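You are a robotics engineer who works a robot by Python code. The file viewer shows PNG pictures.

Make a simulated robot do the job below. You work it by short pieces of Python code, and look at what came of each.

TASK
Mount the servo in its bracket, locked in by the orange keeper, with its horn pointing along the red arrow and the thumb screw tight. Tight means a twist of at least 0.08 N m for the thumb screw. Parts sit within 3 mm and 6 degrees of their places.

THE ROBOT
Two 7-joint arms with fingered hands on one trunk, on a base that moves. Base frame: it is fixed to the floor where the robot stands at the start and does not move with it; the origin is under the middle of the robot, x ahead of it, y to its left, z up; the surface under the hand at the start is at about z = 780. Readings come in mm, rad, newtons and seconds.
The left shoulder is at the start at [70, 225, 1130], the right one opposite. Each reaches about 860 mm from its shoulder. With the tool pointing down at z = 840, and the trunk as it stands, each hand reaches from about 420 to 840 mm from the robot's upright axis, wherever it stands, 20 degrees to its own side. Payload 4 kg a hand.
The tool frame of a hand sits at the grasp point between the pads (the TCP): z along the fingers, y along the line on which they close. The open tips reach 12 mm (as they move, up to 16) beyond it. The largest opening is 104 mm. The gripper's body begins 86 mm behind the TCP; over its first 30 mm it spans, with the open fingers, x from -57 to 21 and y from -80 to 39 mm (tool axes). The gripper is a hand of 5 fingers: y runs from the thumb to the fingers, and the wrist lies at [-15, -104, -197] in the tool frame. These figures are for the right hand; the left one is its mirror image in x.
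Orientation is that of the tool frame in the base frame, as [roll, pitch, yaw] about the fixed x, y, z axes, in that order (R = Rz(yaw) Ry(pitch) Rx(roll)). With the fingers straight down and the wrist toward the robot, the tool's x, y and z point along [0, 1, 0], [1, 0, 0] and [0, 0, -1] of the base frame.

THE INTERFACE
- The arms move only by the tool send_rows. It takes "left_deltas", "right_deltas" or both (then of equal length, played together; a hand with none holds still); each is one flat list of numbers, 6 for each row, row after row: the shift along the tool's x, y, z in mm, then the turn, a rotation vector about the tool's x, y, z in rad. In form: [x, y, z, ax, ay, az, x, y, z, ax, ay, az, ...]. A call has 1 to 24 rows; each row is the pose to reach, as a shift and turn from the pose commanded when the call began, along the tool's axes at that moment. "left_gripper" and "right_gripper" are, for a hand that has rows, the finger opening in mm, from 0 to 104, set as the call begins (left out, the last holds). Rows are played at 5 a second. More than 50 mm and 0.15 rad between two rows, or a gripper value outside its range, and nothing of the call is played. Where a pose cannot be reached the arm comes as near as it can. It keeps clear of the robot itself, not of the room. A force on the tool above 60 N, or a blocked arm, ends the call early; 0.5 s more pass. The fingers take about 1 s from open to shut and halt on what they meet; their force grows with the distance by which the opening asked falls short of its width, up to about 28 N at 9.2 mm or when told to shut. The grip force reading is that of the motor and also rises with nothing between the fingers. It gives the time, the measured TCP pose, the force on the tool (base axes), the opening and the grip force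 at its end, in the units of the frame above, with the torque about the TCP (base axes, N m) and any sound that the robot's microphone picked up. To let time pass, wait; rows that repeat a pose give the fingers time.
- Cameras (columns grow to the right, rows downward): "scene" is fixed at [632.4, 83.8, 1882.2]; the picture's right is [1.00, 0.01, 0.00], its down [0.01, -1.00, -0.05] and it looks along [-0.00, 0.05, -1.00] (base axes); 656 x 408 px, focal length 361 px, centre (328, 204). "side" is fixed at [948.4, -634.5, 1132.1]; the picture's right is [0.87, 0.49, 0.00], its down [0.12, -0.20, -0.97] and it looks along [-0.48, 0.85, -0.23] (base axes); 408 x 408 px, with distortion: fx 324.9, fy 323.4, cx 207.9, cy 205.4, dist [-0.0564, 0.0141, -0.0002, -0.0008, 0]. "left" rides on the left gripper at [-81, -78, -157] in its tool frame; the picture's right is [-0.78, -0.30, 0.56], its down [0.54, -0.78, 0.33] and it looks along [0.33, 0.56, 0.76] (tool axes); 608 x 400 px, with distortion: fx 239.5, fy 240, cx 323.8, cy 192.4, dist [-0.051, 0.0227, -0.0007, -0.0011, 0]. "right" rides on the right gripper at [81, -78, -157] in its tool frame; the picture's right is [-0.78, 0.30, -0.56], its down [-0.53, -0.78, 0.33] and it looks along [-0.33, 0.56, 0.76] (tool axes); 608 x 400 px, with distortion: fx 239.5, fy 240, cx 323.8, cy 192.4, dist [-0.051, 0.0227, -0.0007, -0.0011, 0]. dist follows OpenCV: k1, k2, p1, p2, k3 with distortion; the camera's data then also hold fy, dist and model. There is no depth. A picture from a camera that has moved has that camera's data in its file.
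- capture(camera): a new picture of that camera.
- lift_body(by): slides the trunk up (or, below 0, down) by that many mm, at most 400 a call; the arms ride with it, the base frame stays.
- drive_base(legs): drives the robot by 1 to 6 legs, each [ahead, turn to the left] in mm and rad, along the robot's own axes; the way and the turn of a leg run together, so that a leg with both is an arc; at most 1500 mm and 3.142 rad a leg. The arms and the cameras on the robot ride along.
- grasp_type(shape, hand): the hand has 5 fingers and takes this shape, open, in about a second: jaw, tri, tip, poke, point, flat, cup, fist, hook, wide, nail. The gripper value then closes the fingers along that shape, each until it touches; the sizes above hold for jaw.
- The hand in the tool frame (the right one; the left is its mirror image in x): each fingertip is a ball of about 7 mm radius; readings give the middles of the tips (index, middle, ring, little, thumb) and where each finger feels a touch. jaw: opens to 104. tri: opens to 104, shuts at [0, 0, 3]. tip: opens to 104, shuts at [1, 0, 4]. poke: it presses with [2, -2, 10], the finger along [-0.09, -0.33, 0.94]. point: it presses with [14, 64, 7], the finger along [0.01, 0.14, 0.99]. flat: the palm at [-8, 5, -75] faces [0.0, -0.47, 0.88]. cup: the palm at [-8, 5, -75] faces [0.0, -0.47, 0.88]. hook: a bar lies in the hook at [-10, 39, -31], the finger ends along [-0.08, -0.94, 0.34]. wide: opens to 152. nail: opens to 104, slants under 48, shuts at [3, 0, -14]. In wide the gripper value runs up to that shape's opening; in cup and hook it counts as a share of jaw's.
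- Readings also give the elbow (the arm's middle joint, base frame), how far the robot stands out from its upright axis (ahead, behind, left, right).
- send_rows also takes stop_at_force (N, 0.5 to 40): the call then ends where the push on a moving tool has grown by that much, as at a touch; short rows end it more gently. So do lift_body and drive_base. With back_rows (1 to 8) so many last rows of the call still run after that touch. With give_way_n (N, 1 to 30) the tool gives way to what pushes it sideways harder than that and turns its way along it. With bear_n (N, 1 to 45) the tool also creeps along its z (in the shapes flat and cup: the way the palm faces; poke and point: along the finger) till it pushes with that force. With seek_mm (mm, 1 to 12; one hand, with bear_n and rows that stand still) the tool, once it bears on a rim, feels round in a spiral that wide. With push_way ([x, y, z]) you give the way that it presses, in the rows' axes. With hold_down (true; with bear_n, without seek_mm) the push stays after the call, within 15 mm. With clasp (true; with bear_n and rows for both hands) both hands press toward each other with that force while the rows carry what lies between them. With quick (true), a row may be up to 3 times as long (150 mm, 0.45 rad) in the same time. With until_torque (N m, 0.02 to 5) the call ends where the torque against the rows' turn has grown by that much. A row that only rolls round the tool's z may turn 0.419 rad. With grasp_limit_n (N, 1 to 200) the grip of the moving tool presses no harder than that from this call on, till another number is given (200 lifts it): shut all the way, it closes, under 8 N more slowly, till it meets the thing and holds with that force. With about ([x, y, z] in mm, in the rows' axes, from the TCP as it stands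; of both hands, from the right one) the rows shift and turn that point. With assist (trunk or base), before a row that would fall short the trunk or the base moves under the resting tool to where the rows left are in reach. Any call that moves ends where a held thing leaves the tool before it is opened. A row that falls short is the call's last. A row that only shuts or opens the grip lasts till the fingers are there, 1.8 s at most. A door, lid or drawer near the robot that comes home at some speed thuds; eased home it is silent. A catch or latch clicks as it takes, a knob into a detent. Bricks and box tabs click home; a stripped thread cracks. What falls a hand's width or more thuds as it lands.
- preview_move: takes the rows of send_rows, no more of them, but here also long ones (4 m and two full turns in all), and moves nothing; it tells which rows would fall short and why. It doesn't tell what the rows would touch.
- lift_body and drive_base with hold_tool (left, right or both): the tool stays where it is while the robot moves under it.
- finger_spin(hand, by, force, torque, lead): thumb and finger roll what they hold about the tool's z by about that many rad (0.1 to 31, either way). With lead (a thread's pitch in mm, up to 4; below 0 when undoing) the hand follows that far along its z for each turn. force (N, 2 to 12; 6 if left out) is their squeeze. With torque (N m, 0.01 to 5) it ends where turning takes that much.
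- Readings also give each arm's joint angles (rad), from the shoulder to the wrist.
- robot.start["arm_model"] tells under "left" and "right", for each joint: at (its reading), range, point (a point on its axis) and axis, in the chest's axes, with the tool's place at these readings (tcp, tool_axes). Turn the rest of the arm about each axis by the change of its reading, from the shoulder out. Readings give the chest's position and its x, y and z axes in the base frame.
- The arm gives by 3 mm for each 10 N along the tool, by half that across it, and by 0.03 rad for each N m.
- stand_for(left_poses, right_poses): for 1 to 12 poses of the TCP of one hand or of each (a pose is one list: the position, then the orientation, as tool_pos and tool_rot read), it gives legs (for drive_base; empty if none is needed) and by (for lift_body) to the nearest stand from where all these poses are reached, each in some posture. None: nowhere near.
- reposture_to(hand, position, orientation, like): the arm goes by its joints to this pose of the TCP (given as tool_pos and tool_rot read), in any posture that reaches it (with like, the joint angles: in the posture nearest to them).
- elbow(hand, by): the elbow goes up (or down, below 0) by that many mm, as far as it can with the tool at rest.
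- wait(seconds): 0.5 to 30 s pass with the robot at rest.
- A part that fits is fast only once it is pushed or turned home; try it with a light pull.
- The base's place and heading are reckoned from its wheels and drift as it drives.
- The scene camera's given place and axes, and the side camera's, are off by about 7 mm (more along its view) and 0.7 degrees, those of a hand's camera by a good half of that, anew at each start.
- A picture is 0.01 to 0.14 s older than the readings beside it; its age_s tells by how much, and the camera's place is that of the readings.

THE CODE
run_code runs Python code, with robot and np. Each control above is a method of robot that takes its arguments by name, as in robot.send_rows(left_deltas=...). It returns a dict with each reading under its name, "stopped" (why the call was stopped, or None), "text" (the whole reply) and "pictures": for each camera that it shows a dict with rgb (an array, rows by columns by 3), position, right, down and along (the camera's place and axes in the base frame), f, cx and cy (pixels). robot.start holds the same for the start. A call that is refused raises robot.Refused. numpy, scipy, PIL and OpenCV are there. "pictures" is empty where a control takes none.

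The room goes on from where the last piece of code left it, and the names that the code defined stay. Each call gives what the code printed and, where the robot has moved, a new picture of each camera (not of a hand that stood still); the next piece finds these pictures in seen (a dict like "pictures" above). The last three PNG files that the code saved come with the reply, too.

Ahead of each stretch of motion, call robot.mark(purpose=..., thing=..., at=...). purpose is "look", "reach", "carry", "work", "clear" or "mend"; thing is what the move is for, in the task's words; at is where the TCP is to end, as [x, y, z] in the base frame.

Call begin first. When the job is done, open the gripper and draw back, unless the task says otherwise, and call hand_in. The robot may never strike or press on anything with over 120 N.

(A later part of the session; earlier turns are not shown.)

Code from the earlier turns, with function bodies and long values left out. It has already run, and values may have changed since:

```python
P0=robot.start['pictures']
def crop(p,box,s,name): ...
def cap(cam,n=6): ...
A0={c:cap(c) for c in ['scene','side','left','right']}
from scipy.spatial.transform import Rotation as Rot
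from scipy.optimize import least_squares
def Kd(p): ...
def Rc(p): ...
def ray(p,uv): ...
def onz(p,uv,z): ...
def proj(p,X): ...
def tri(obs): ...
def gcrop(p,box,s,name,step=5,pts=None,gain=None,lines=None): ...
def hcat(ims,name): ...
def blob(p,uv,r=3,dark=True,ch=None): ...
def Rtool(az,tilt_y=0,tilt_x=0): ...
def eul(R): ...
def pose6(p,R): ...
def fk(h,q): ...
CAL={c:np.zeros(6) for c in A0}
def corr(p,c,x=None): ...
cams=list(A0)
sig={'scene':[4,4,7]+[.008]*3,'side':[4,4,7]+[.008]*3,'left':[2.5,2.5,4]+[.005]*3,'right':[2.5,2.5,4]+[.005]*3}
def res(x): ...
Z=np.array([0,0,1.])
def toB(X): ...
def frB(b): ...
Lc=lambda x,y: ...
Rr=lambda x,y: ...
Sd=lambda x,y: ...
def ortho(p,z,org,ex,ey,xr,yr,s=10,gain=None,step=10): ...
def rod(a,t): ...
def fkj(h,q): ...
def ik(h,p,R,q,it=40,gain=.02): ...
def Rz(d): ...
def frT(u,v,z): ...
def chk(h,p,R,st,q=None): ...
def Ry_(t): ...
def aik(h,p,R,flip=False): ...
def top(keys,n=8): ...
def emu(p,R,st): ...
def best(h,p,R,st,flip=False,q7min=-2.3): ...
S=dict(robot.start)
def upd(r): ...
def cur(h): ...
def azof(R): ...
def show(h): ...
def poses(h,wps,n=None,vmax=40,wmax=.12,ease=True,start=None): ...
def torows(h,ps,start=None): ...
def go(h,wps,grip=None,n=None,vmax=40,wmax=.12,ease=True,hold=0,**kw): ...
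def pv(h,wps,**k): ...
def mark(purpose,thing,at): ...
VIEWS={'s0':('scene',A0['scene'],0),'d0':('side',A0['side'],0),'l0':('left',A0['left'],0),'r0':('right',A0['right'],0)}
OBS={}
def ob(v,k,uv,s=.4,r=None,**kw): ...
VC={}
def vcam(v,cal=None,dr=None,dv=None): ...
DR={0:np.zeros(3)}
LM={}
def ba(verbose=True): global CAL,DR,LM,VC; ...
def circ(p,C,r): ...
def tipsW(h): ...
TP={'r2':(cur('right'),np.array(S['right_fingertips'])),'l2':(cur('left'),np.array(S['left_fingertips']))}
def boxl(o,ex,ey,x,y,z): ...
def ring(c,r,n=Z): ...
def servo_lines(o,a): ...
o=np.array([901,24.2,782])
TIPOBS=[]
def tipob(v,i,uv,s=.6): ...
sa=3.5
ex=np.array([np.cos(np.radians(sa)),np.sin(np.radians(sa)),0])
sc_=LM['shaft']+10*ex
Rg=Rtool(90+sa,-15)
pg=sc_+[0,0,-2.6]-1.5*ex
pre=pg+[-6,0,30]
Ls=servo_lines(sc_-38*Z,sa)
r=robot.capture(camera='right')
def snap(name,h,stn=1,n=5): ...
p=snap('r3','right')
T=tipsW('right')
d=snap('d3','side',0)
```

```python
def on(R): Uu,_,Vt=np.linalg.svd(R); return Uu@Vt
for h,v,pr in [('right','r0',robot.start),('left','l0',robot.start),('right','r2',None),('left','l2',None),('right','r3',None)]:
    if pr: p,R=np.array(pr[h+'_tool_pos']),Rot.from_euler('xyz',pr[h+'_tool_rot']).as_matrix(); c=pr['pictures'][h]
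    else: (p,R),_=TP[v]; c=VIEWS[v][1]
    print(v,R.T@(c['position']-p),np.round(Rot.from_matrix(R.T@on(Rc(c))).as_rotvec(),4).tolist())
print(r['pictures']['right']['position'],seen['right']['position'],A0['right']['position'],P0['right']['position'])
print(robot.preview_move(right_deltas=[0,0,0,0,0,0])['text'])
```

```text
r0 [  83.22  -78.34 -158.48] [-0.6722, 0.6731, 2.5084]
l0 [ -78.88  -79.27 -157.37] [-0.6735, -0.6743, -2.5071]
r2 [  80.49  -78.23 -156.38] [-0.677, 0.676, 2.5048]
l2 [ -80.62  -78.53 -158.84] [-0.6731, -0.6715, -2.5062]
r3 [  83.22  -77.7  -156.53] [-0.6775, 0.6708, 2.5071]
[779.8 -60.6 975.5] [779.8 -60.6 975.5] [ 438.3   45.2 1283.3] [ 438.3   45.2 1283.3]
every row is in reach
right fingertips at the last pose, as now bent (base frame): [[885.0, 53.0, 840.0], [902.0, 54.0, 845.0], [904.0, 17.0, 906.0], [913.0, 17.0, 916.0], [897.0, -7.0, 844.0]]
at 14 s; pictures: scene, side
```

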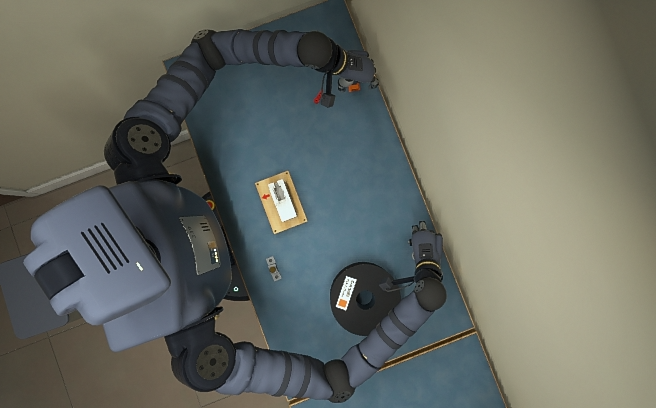

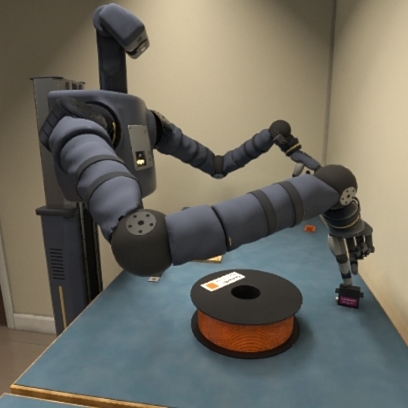

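```python
pg=np.array([898.5,23.6,816.3])
r=go('right',[(pg,Rg)],n=4,hold=0)
r=go('right',[cur('right')],n=1,grip=0,grasp_limit_n=16); print(r['text'])
p=snap('r4','right'); T=tipsW('right')
gcrop(p,(255,180,365,290),10,'a.png',gain=.6,lines=[proj(p,L) for L in Ls])
d=snap('d3','side',0); gcrop(d,(320,255,380,315),14,'b.png',gain=.6,lines=[circ(d,T[i],6.5) for i in(0,1,4)])
```

```text
right p [897.1  22.2 817.5] az 93.4 z [0.26, 0.015, -0.966] F [-0.5, -0.2, 0.1] T [0.01, 0.02, 0.0] w 45.2 gf 0.0 
  q [0.871, 0.644, -0.796, 1.433, 1.295, -1.138, -0.916] elb [651.4, -301.2, 966.2] chest [245.8, -5.5, 1130.1] stopped None
right p [897.1  22.4 817.4] az 93.4 z [0.258, 0.015, -0.966] F [0.3, 0.1, -0.4] T [-0.01, -0.03, 0.02] w 15.5 gf 16.7 
  q [0.871, 0.644, -0.796, 1.433, 1.295, -1.14, -0.916] elb [651.4, -301.2, 966.2] chest [245.9, -5.5, 1130.1] stopped None
time_s: 17.3
left_tool_pos: [710.4, 437.2, 929.5]
left_tool_rot: [3.138, -0.002, 1.661]
left_contact_force: [0.5, -0.7, 0.5]
left_mean force: [0.01, -0.03, 0.23]
left_torque: [0.01, -0.01, 0.03]
left_gripper_width: 61.7
left_gripper_force: 0.1
left_shape: tip
left_fingertips: [[-0.1, 36.8, 3.5], [9.8, -3.9, -47.2], [25.2, -7.6, -54.5], [35.0, -8.4, -62.0], [-0.1, -38.1, 3.1]]
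left_joint angles: [0.82, 0.815, -0.534, 1.831, 0.909, -1.471, 0.353]
left_elbow: [336.0, 508.2, 984.9]
right_tool_pos: [897.1, 22.4, 817.4]
right_tool_rot: [-3.141, 0.261, -3.082]
right_contact_force: [0.3, 0.1, -0.4]
right_mean force: [0.22, 0.1, 0.02]
right_torque: [-0.01, -0.03, 0.02]
right_gripper_width: 15.5
right_gripper_force: 16.7
right_shape: tri
right_fingertips: [[8.2, 13.1, 4.3], [-8.4, 14.1, 3.8], [-25.2, -6.7, -59.8], [-35.8, -6.8, -66.0], [0.2, -15.4, 2.7]]
right_touch: [[7.4, 9.9, 3.8], [-8.8, 10.1, 3.7], -, -, [-0.5, -9.9, 3.7]]
right_joint angles: [0.871, 0.644, -0.796, 1.433, 1.295, -1.14, -0.916]
right_elbow: [651.4, -301.2, 966.2]
right joints allow a turn about the tool's z of: [3.316, -2.269]
trunk travel left (down, up): [-625.0, 315.0]
robot x, y, heading: [248.4, -2.1, 0.325]
stands out: [672.0, 270.0, 539.0, 492.0]
chest position: [245.9, -5.5, 1130.1]
chest axes: [[0.9464, 0.3229, -0.0002], [-0.3229, 0.9464, 0.0], [0.0002, 0.0001, 1.0]]
at 17 s; pictures: scene, right, side, a.png, b.png
```

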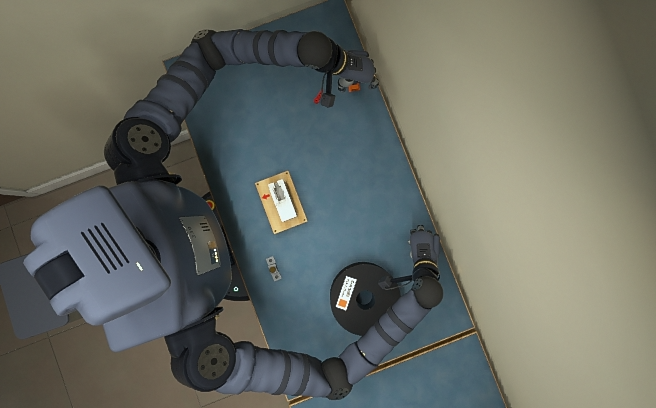

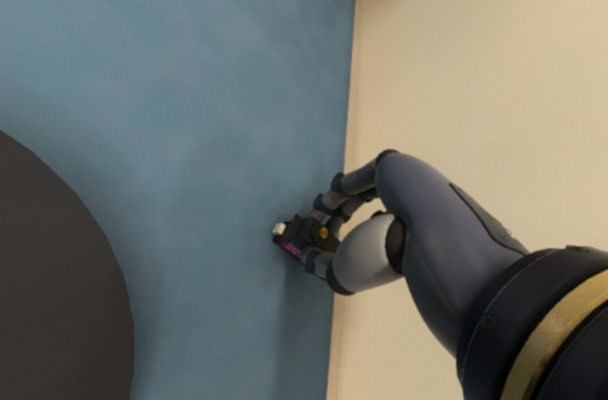

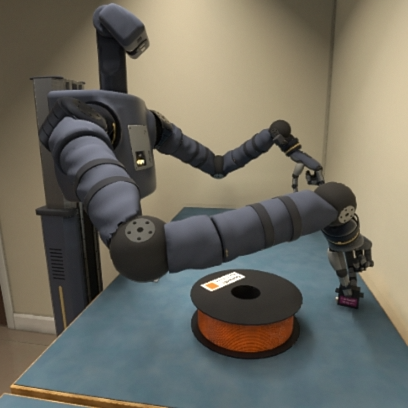

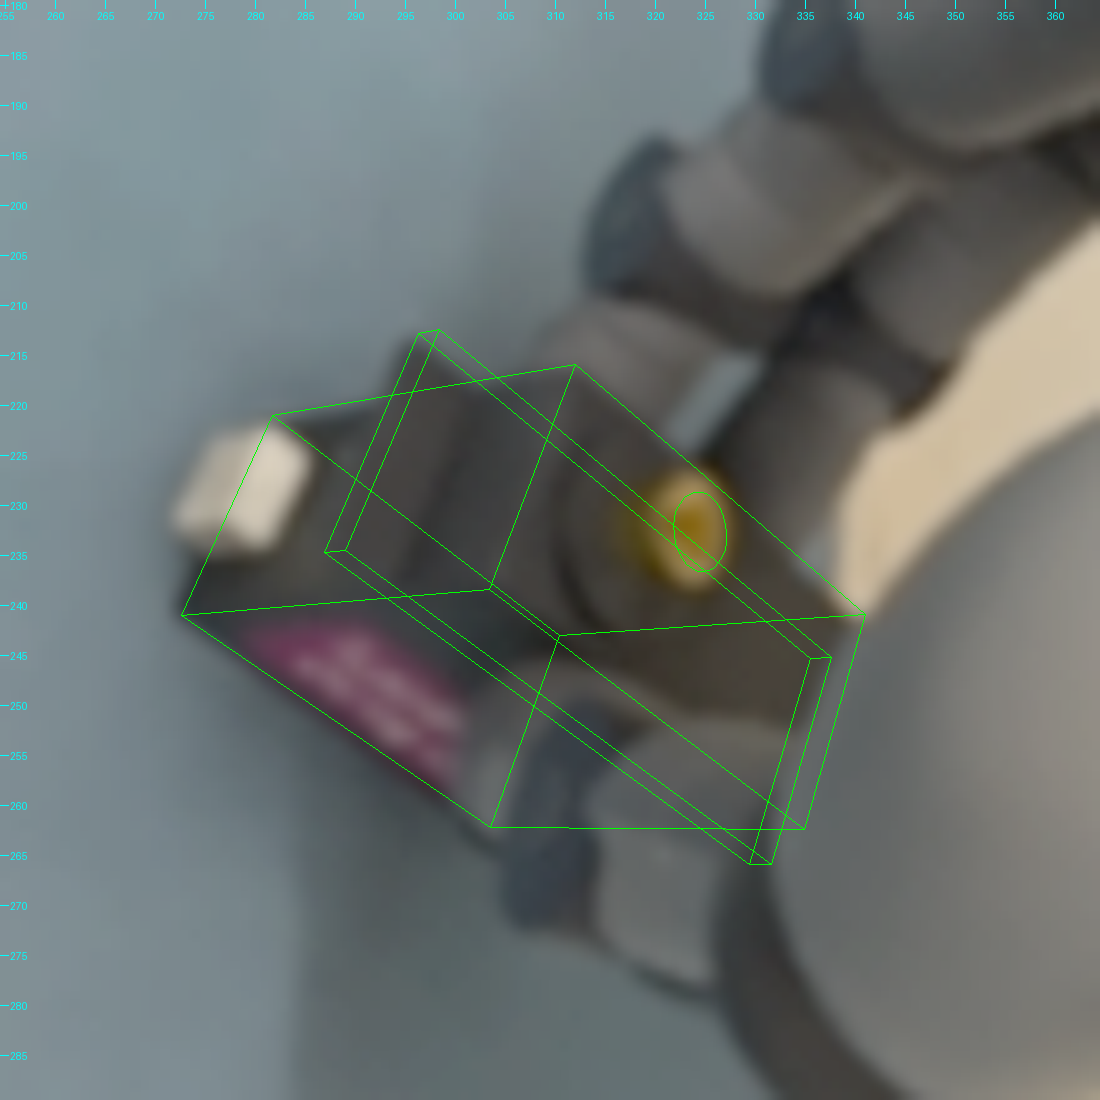

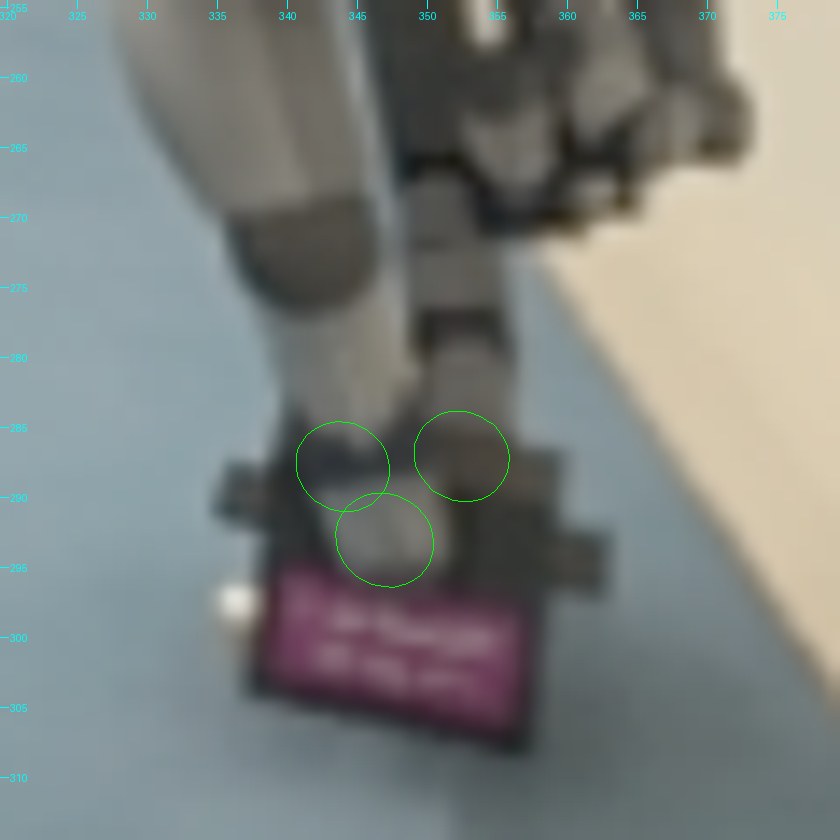

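```python
def go2(wl,wr,gl=None,gr=None,vmax=40,wmax=.12,n=None,**kw):
    if n is None: n=max(len(poses('left',wl,None,vmax,wmax)),len(poses('right',wr,None,vmax,wmax)))
    a=dict(left_deltas=torows('left',poses('left',wl,n,vmax,wmax)),right_deltas=torows('right',poses('right',wr,n,vmax,wmax)))
    if gl is not None:a['left_gripper']=gl
    if gr is not None:a['right_gripper']=gr
    r=upd(robot.send_rows(**a,**kw)); show('left'); show('right'); return r
GR={'servo':(cur('right'),sc_.copy())}
pk=LM['keep'].copy(); print(pk); Rk=Rtool(6.5); prek=pk+[0,0,28]
pr,Rr0=cur('right'); pr1=pr+[-8,0,45]; pr2=np.array([760,70,905.]); Rr2=Rtool(70,-15)
mark('carry','servo',pr2)
r=go2([(prek+[0,-5,30],Rk),(prek,Rk)],[(pr1,Rr0),(pr1+[-40,10,32],Rtool(87,-15)),(pr2,Rr2)],gl=48,vmax=32)
print(S['right_touch'])
p=snap('l3','left'); snap('r5','right')
def keeper_lines(o,a,H=18,W=34,Lb=12,Wb=22,L=58,t=3,rear=-6):
    ey=np.array([np.cos(np.radians(a)),np.sin(np.radians(a)),0]); ex=np.cross(ey,Z); o=np.array(o)
    return boxl(o,ex,ey,(-Wb/2,Wb/2),(-Lb/2,Lb/2),(t,H))+boxl(o,ex,ey,(-W/2,-10.5),(rear,rear+L),(0,t))+boxl(o,ex,ey,(10.5,W/2),(rear,rear+L),(0,t))
Lk=keeper_lines([pk[0],pk[1],782],96.5)
gcrop(p,(285,190,385,310),10,'a.png',gain=.8,lines=[proj(p,L) for L in Lk])
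gcrop(p,(285,190,385,310),10,'b.png',gain=.8)
```

```text
[714.41 489.51 800.03]
left p [713.8 488.5 827.4] az 6.5 z [-0.0, -0.001, -1.0] F [0.6, -0.3, 0.1] T [0.03, -0.03, 0.03] w 46.8 gf 0.2 
  q [0.646, 0.829, -0.534, 1.642, 0.867, -1.199, 0.216] elb [305.3, 502.8, 953.5] chest [245.9, -5.6, 1130.1] stopped None
right p [759.   70.1 904.2] az 70.0 z [0.244, -0.088, -0.966] F [-0.8, 0.4, -0.8] T [-0.03, 0.01, 0.03] w 14.5 gf 16.2 
  q [0.881, 0.623, -0.859, 2.098, 0.805, -1.456, 0.129] elb [652.7, -292.4, 962.5] chest [245.9, -5.6, 1130.1] stopped None
[[8.3, 9.9, 5.1], [-8.4, 9.8, 4.3], None, None, [0.6, -10.1, 3.6]]
at 20 s; pictures: scene, right, left, side, a.png, b.png
```

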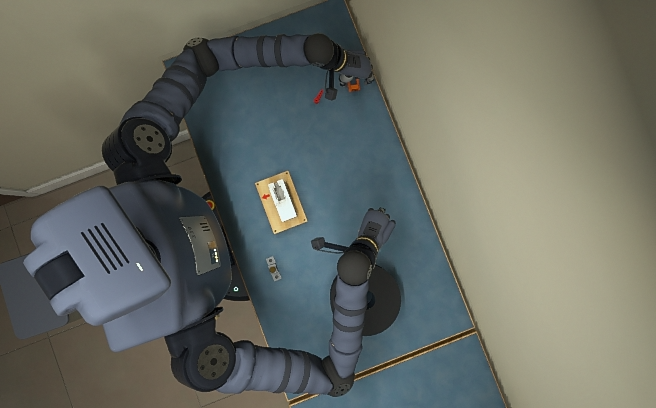

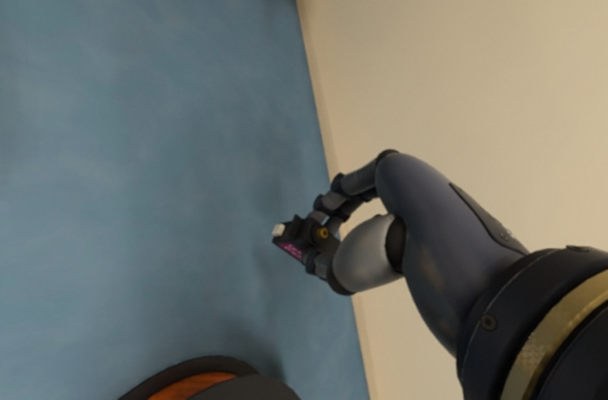

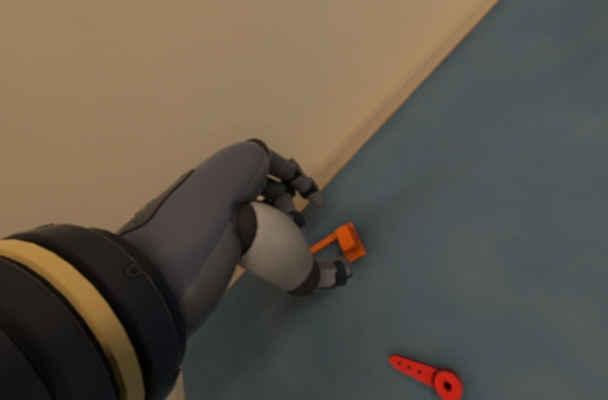

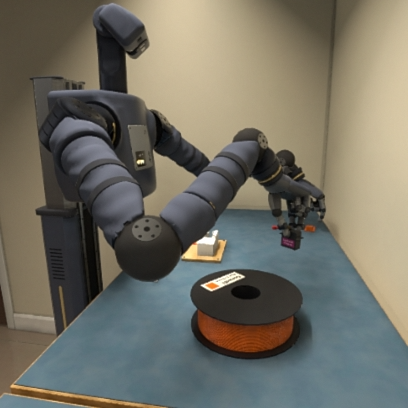

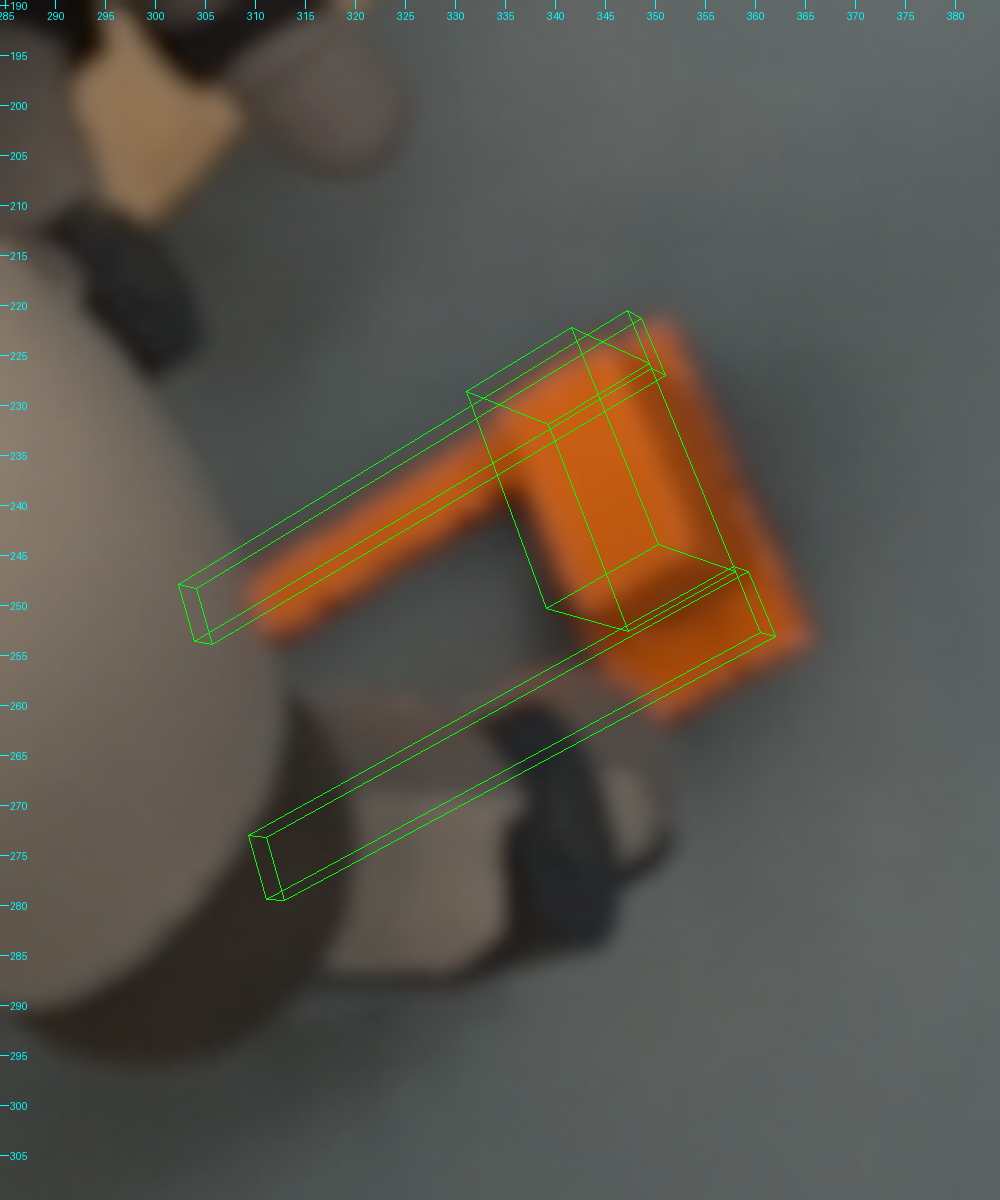

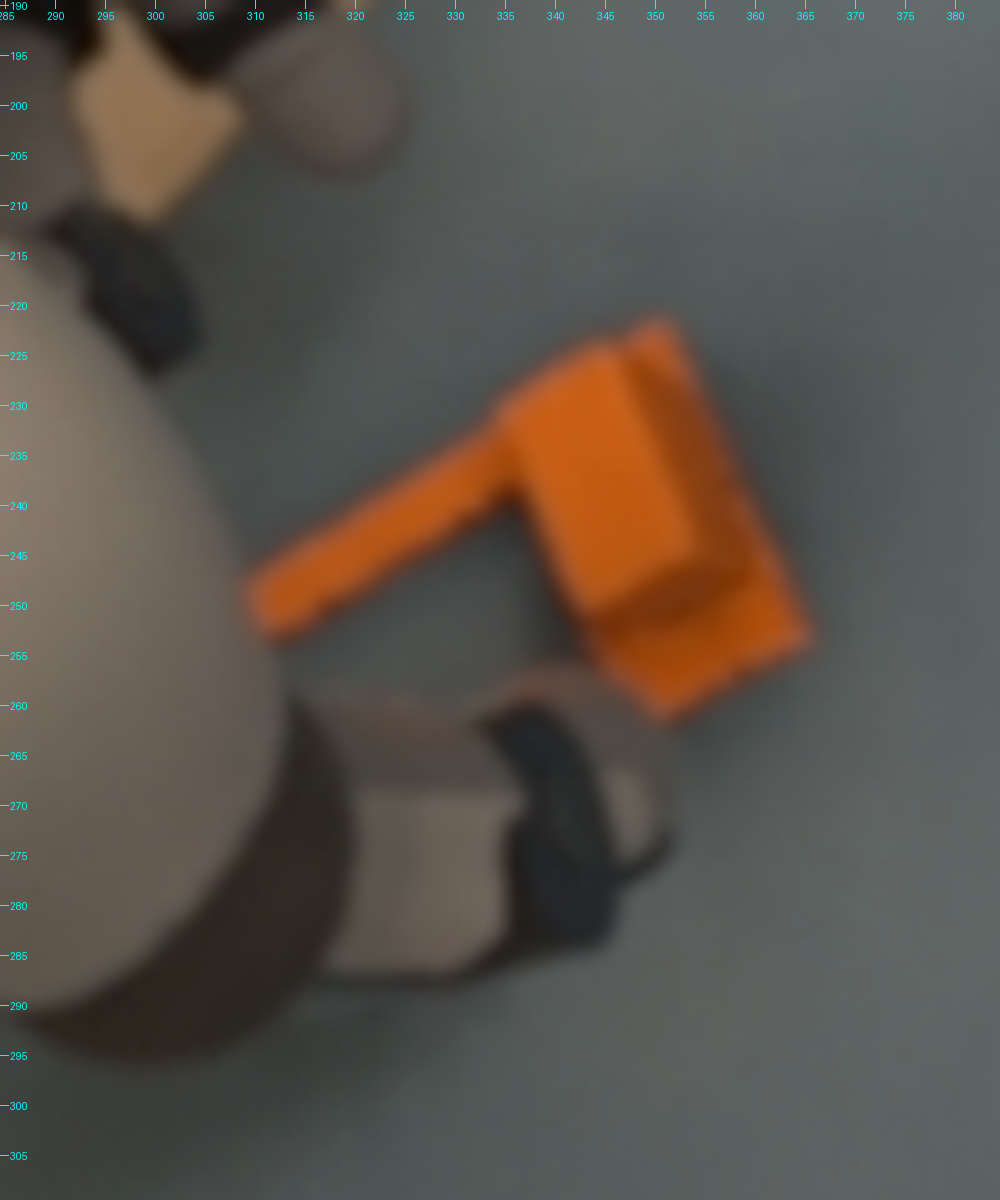

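```python
NOM={'right':(np.array([81.,-78,-157]),Rot.from_rotvec([-0.6755,0.6733,2.5067]).as_matrix()),'left':(np.array([-81.,-78,-157]),Rot.from_rotvec([-0.6745,-0.6733,-2.5067]).as_matrix())}
def setcam(p,pos,R):
    q=dict(p); q['position']=pos; q['right'],q['down'],q['along']=R.T; return q
def fuse(v):
    h,p,stn=VIEWS[v]
    if 'fused' in p or v not in TP: return
    (tp,tR),_=TP[v]; t,Rm=NOM[h]; R2=on(Rc(p))@Rm.T; Rf=on(tR+R2); pf=(tp+p['position']-Rf@t)/2
    q=setcam(p,pf+Rf@t,Rf@Rm); q['fused']=1; VIEWS[v]=(h,q,stn)
for h,v in [('right','r0'),('left','l0')]: TP[v]=((np.array(robot.start[h+'_tool_pos']),Rot.from_euler('xyz',robot.start[h+'_tool_rot']).as_matrix()),np.array(robot.start[h+'_fingertips']))
for v in VIEWS: fuse(v)
def toolcam(h,cal=None): return corr(setcam(A0[h],*NOM[h]),h,(CAL if cal is None else cal)[h])
def toolof(v):
    c=VC[v]; tc=toolcam(VIEWS[v][0]); R=Rc(c)@Rc(tc).T; return c['position']-R@tc['position'],R
TIPOBS=[]
def tipob(v,i,uv,s=.7): TIPOBS.append((VIEWS[v][0],TP[v][1][i],np.array(uv),s))
tipob('r2',0,(329.0,179.0)); tipob('r2',1,(342.6,189.2)); tipob('l2',0,(316.1,195.0)); tipob('r3',0,(318.8,203.3)); tipob('r3',1,(334.1,214.1)); tipob('l3',0,(318.3,200.0))
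EXTRA=[lambda X,cal,cs:np.concatenate([(proj(toolcam(h,cal),P)[0]-uv)/s_ for h,P,uv,s_ in TIPOBS])]
import inspect
VS=np.array([.6,.6,.6,.0015,.0015,.0015])
def ba(verbose=True):
    global CAL,DR,LM,VC
    cnt={}
    for v,k in OBS: cnt[k]=cnt.get(k,0)+1
    names=sorted(k for k in cnt if cnt[k]>1); vs=[v for v in VIEWS if VIEWS[v][0] in('left','right') and any(a==v for a,k in OBS)]; stn=list(DR)
    X0=np.array([LM[k] if k in LM else tri([(vcam(v),OBS[v,kk][0]) for v,kk in OBS if kk==k])[0] for k in names])
    def un(x):
        cal={c:x[6*i:6*i+6] for i,c in enumerate(cams)}; o=24; dr={s_:x[o+3*i:o+3*i+3] for i,s_ in enumerate(stn)}; o+=3*len(stn)
        dv={v:x[o+6*i:o+6*i+6] for i,v in enumerate(vs)}; o+=6*len(vs); return cal,dr,dv,dict(zip(names,x[o:].reshape(-1,3)))
    def res(x,pr=False):
        cal,dr,dv,X=un(x); r=[]; cs={v:vcam(v,cal,dr,dv.get(v)) for v in {a for a,k in OBS}}
        for v in sorted(cs):
            ks=[k for a,k in OBS if a==v and k in X]
            if not ks: continue
            e=proj(cs[v],[X[k] for k in ks])-np.array([OBS[v,k][0] for k in ks]); r+=list((e/np.array([OBS[v,k][1] for k in ks])[:,None]).ravel())
            if pr:
                bad={k:np.round(a,1).tolist() for k,a in zip(ks,e) if np.abs(a).max()>.5}
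                if bad: print(v,bad)
        for c in cams: r+=list(cal[c]/sig[c])
        for s_ in stn: r+=list(dr[s_]/[8,8,.015])
        for v in vs: r+=list(dv[v]/VS)
        r+=[(X[k][2]-X['A'][2])/.1 for k in 'BCD']+[(X[k][2]-X['or'][2])/.2 for k in ['l1','l2']]+[(X['tc'][2]-780)/5,(X['H1'][2]-X['H2'][2])/.1]
        r+=list((X['A']+X['C']-X['B']-X['D'])[:2]/.1)+[((X['A']-X['B'])@(X['C']-X['B']))/150/.1]
        for f in EXTRA: r+=list(f(X,cal,cs))
        return np.array(r)
    x0=np.r_[np.concatenate([CAL[c] for c in cams]),np.concatenate([DR[s_] for s_ in stn]),np.zeros(6*len(vs)),X0.ravel()]
    s=least_squares(res,x0,x_scale='jac',loss='soft_l1',f_scale=2,max_nfev=12); CAL,DR,dv,LM=un(s.x)
    cov=np.linalg.inv(s.jac.T@s.jac); sd=un(np.sqrt(np.diag(cov)))
    VC={v:vcam(v,dv=dv.get(v)) for v in VIEWS}
    print('cost',round(s.cost,1),len(s.fun)); res(s.x,True)
    if verbose:
        for c in cams: print(c,CAL[c][:3],np.degrees(CAL[c][3:]),'sd',sd[0][c][:3],np.degrees(sd[0][c][3:]))
        print('drift',{k:(v[:2],np.degrees(v[2])) for k,v in DR.items()})
        for k in names: print(k,LM[k],sd[3][k])
def snap(name,h,stn=1,n=5):
    VIEWS[name]=(h,cap(h,n),stn if h in('left','right') else 0)
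    if h in('left','right'): TP[name]=(cur(h),np.array(S[h+'_fingertips'])); fuse(name)
    VC[name]=vcam(name); return VC[name]
ob('r3','shaft',(298.9,237.9),.3)
print(ob('l3','horn',(447.3,385.3),.3,5.5,ch=(1,0,0)),ob('l3','h1',(398.5,364),.3,2.5,ch=(1,0,0)),ob('l3','h2',(409,367.7),.3,2.5,ch=(1,0,0)),ob('l3','h3',(419.5,372),.3,2.5,ch=(1,0,0)))
ob('l2','h1',(385.3,345.7),.3,2,ch=(1,0,0));ob('l2','h2',(391,347.9),.3,2,ch=(1,0,0));ob('l2','h3',(397.1,350),.3,2,ch=(1,0,0))
ob('l1','h1',(272.9,325),.5); ob('l1','h3',(280.2,324.6),.5)
ob('l3','keep',(343.8,236.6),.4)
ob('l3','kRN',(365.8,253.3),.6);ob('l2','kRN',(363.7,273.7),.6);ob('r2','kRN',(305.3,13.8),.7);ob('d0','kRN',(303.7,230.6),.7)
ob('l3','kRF',(351.2,221.3),.6);ob('l2','kRF',(352.9,250.3),.6);ob('r2','kRF',(316.2,26.8),.7);ob('d0','kRF',(314.7,231.2),.7)
ba()
gcrop(VC['l3'],(380,345,470,400),12,'a.png',pts=[OBS['l3',k][0] for k in['horn','h1','h2','h3']])
```

```text
[447.19 385.5 ] [398.99 362.95] [408.62 367.13] [418.94 371.42]
cost 19.0 243
d0 {'horn': [0.2, -0.5], 'keep': [-0.5, -0.2], 'kRF': [-0.9, 0.2]}
r1 {'or': [-0.3, -0.6]}
r2 {'C': [-0.8, 0.3]}
scene [0.83 1.48 9.73] [-0.35  0.2   0.33] sd [3.53 3.61 2.52] [0.19 0.19 0.14]
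side [-0.91  0.26  3.92] [ 0.07 -0.15 -0.07] sd [2.09 2.24 2.62] [0.13 0.13 0.19]
left [-0.84  4.85 -0.41] [-0.16  0.23  0.09] sd [0.75 0.72 1.59] [0.16 0.16 0.13]
right [ 2.89 -1.59 -1.4 ] [-0.08 -0.07  0.23] sd [0.67 0.62 1.63] [0.13 0.15 0.12]
drift {0: (array([-1.58,  0.86]), np.float64(-0.07202075085634259))}
A [422.76 194.82 789.46] [1.09 1.3  1.19]
B [509.83 228.06 789.47] [1.01 1.16 1.2 ]
C [563.37  87.78 789.46] [1.06 1.06 1.19]
D [476.31  54.53 789.43] [1.16 1.19 1.2 ]
H1 [462.23 -33.63 783.71] [1.34 1.3  1.3 ]
H2 [480.34 -81.45 783.72] [1.41 1.3  1.3 ]
h1 [614.5  478.04 786.94] [1.04 1.31 2.35]
h2 [611.22 472.03 787.  ] [1.17 1.9  4.54]
h3 [607.7  466.4  785.57] [1.04 1.22 2.24]
horn [599.15 450.58 789.63] [1.03 1.09 1.81]
kRF [732.79 485.08 780.81] [1.24 1.39 2.18]
kRN [698.63 480.93 778.72] [1.12 1.37 2.24]
keep [714.15 488.63 798.85] [1.14 1.29 1.92]
l1 [684.98 -69.95 844.15] [1.1  1.05 1.28]
l2 [714.18 -80.23 844.14] [1.11 1.05 1.28]
or [ 674.76 -146.45  844.15] [1.29 1.21 1.27]
shaft [889.86  22.55 827.99] [1.15 1.02 1.37]
tc [123.53 578.18 778.03] [2.86 3.14 3.04]
at 20 s; pictures: a.png
```

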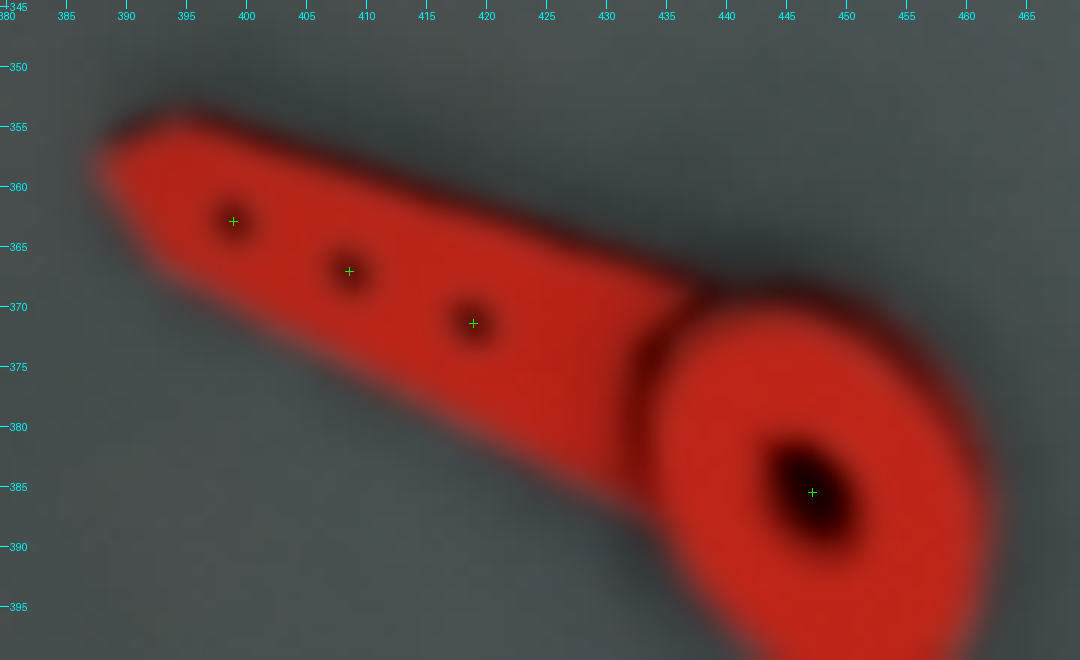

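```python
def kpts(x):
    o=np.array([x[0],x[1],x[2]]); a=np.radians(x[3]); ey=np.array([np.cos(a),np.sin(a),0]); ex=np.cross(ey,Z); H,Wb,Lb,W,rear=x[4:9]
    f=lambda i,j,k:o+i*ex+j*ey+k*Z
    return dict(tRN=f(-Wb/2,-Lb/2,H),tFN=f(-Wb/2,Lb/2,H),tRF=f(Wb/2,-Lb/2,H),tFF=f(Wb/2,Lb/2,H),bRN=f(-Wb/2,-Lb/2,3),RN=f(-W/2,rear,0),RF=f(W/2,rear,0),top=f(0,0,H),pF=f(W/2,30,3)),o,ex,ey
ko={'l3':dict(tRN=(353.7,244.3),tFN=(343,250.5),tRF=(344.9,223.1),tFF=(333.9,229.9),bRN=(360,246.8),RN=(365.9,253.3),RF=(351.9,221.5)),
'l2':dict(RN=(363.9,273.7),RF=(353.4,250.5)),'r2':dict(RN=(305.1,14.3),RF=(316.2,27.2),top=(317.3,13.2)),'d0':dict(RN=(303.7,231),RF=(314.7,231.6),top=(309.6,225.6)),'l0':dict(top=(329.2,196.5)),'s0':dict(top=(354,86.6))}
def kres(x):
    K,o,ex,ey=kpts(x); r=[]
    for v,d in ko.items():
        for k,uv in d.items(): r+=list((proj(VC[v],K[k])[0]-uv)/.5)
    return np.r_[r,(x[2]-781)/1]
s=least_squares(kres,[714,488.6,781,96.9,18,22,12,34,-8]); print(s.x,s.cost); KX=s.x
Lk=keeper_lines(KX[:3],KX[3],H=KX[4],Wb=KX[5],Lb=KX[6],W=KX[7],rear=KX[8],L=59)
hcat([gcrop(VC['l3'],(300,210,375,270),10,None,gain=.8,lines=[proj(VC['l3'],L) for L in Lk]),gcrop(VC['l0'],(308,185,345,222),14,None,lines=[proj(VC['l0'],L) for L in Lk])],'a.png')
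hcat([gcrop(VC['r2'],(298,0,330,34),14,None,gain=.8,lines=[proj(VC['r2'],L) for L in Lk]),gcrop(VC['s0'],(340,66,368,98),14,None,lines=[proj(VC['s0'],L) for L in Lk]),gcrop(VC['d0'],(298,216,322,238),14,None,lines=[proj(VC['d0'],L) for L in Lk])],'b.png')
print(toolof('l3')[0],azof(toolof('l3')[1]),cur('left')[0])
```

```text
[714.62 489.53 779.99  97.7   17.51  21.55  11.78  34.68  -7.11] 10.289630592764619
[714.16 488.64 827.85] 6.511774943968063 [713.8 488.5 827.4]
at 20 s; pictures: a.png, b.png
```

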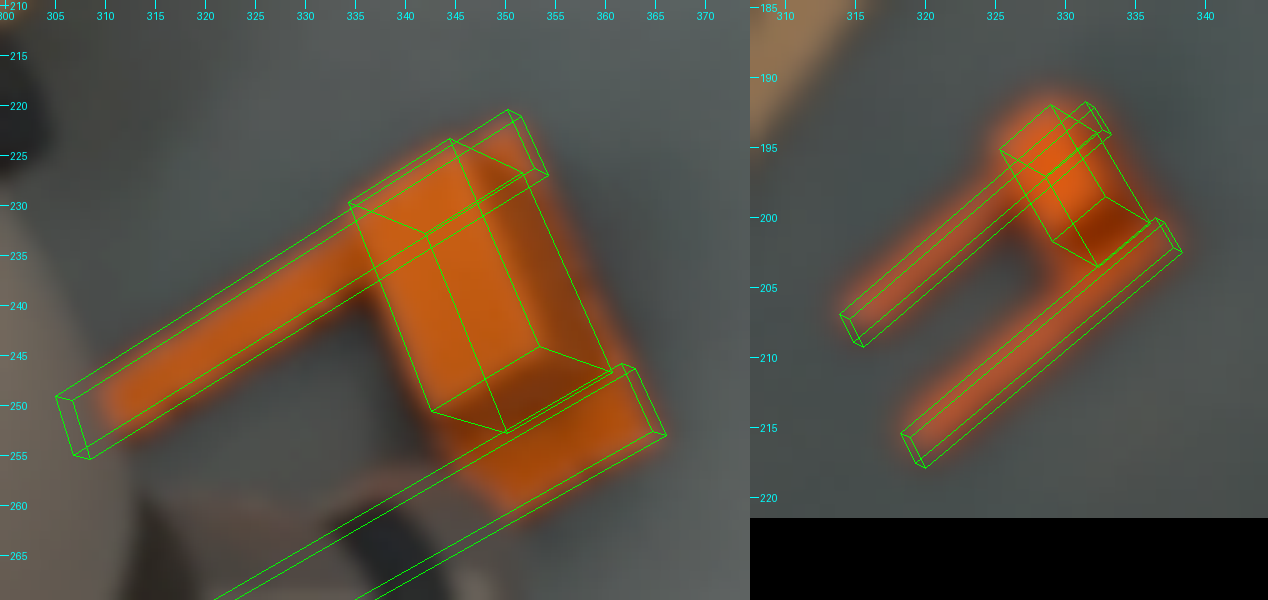

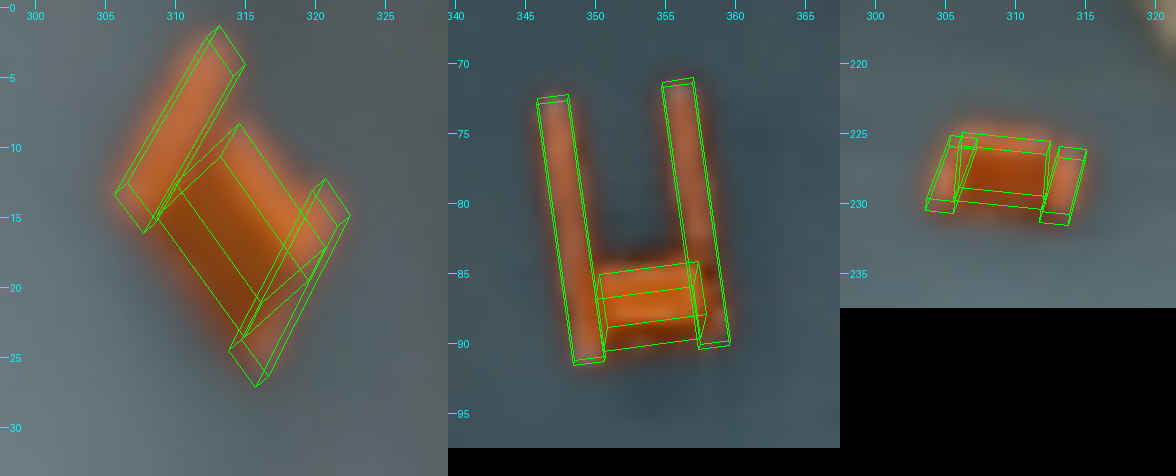

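```python
off=cur('left')[0]-toolof('l3')[0]
pk=np.array([714.6,489.3,797.0])+off; Rk=Rtool(7.7)
mark('reach','orange keeper',pk)
r=go('left',[(pk,Rk)],n=4)
r=go('left',[cur('left')],n=1,grip=0,grasp_limit_n=16); print(S['left_fingertips'],S.get('left_touch'))
p=snap('l4','left')
gcrop(p,(280,190,370,280),11,'a.png',gain=.8,lines=[proj(p,L) for L in Lk])
```

```text
left p [712.5 489.9 796.8] az 7.4 z [-0.002, -0.0, -1.0] F [0.1, -0.3, 0.0] T [-0.01, -0.02, 0.01] w 46.8 gf 0.0 
  q [0.597, 0.815, -0.545, 1.614, 0.829, -1.134, 0.222] elb [297.1, 495.9, 945.2] chest [245.8, -5.5, 1130.1] stopped None
left p [712.7 490.  796.5] az 7.4 z [-0.002, -0.0, -1.0] F [-0.6, 0.8, -0.1] T [0.03, 0.02, 0.0] w 15.5 gf 16.1 
  q [0.597, 0.815, -0.545, 1.613, 0.829, -1.134, 0.222] elb [299.9, 494.6, 947.6] chest [245.8, -5.5, 1130.1] stopped None
[[-2.9, 11.6, 4.1], [8.9, -2.5, -52.2], [24.9, -7.4, -59.7], [35.5, -8.2, -65.9], [0.5, -19.5, 3.0]] [[-0.9, 7.6, 3.7], None, None, None, [-1.6, -14.3, 3.1]]
at 24 s; pictures: scene, left, side, a.png
```

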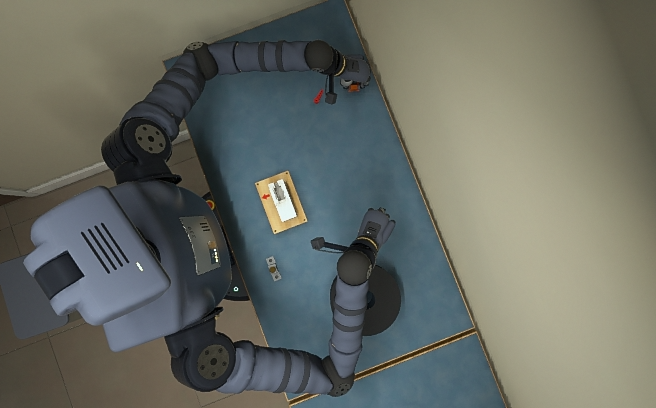

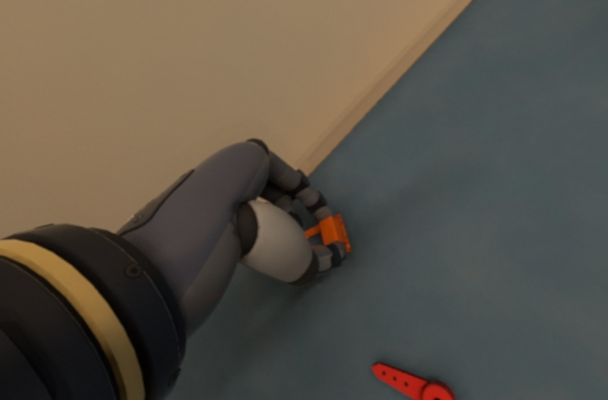

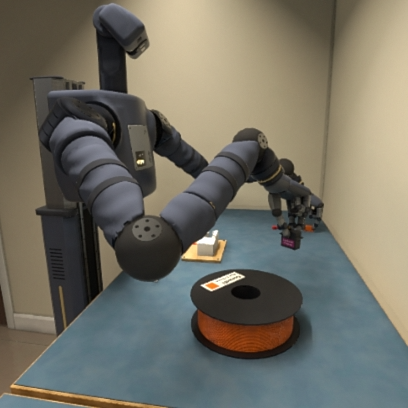

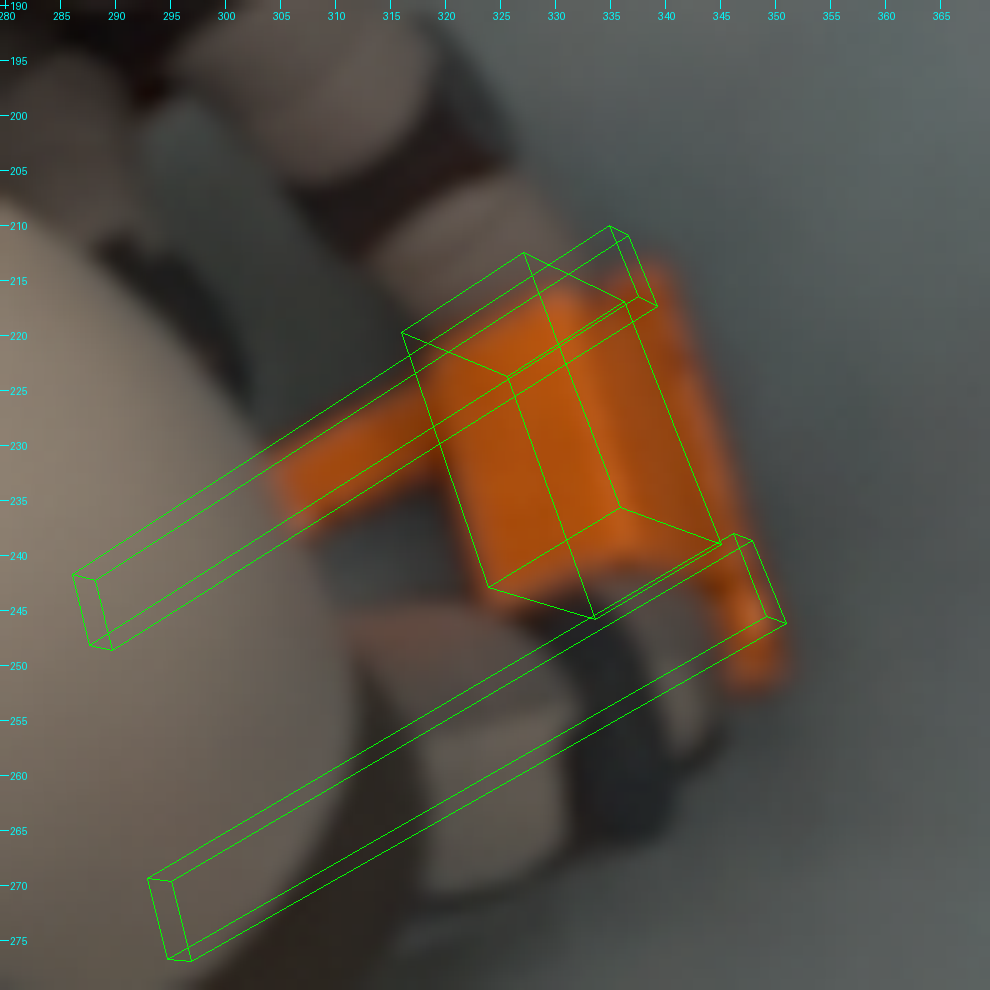

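```python
gcrop(VC['l4'],(298,205,360,260),18,'b.png',gain=.8)
def kmodel(pose,shape=None):
    H,Wb,Lb,W,rear=KX[4:9]; R=Rot.from_rotvec(pose[3:]).as_matrix(); f=lambda i,j,k:pose[:3]+R@np.array([i,j,k])
    return f,dict(tRN=f(-Wb/2,-Lb/2,H),tFN=f(-Wb/2,Lb/2,H),tRF=f(Wb/2,-Lb/2,H),tFF=f(Wb/2,Lb/2,H),bRN=f(-Wb/2,-Lb/2,3),RN=f(-W/2,rear,0),RF=f(W/2,rear,0))
def klines(pose):
    R=Rot.from_rotvec(pose[3:]).as_matrix()
    return [np.array(L)@R.T+pose[:3] for L in keeper_lines([0,0,0],90,H=KX[4],Wb=KX[5],Lb=KX[6],W=KX[7],rear=KX[8],L=59)]
o4=dict(tRN=(337.3,239.3),tFN=(323.8,245.2),tRF=(331.2,215.5),tFF=(318.3,221.5),RN=(351.5,251),RF=(340.3,213))
s=least_squares(lambda x:np.concatenate([proj(VC['l4'],kmodel(np.array([x[0],x[1],780,0,0,x[2]]))[1][k])[0]-uv for k,uv in o4.items()]),[712,489,.1]); print(s.x[:2],np.degrees(s.x[2]),s.fun)
KP=np.array([s.x[0],s.x[1],780,0,0,s.x[2]])
gcrop(VC['l4'],(298,205,360,260),18,'a.png',gain=.8,lines=[proj(VC['l4'],L) for L in klines(KP)])
tp,tR=toolof('l4'); print(tR.T@(KP[:3]+17.5*Z-tp))
```

```text
[711.8  488.37] 1.6076024470473382 [-0.31  0.65  0.67  0.48 -0.86 -0.51  0.36 -0.51 -0.02 -0.14  0.13 -0.05]
[-1.5  -1.34 -0.71]
at 24 s; pictures: b.png, a.png
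```

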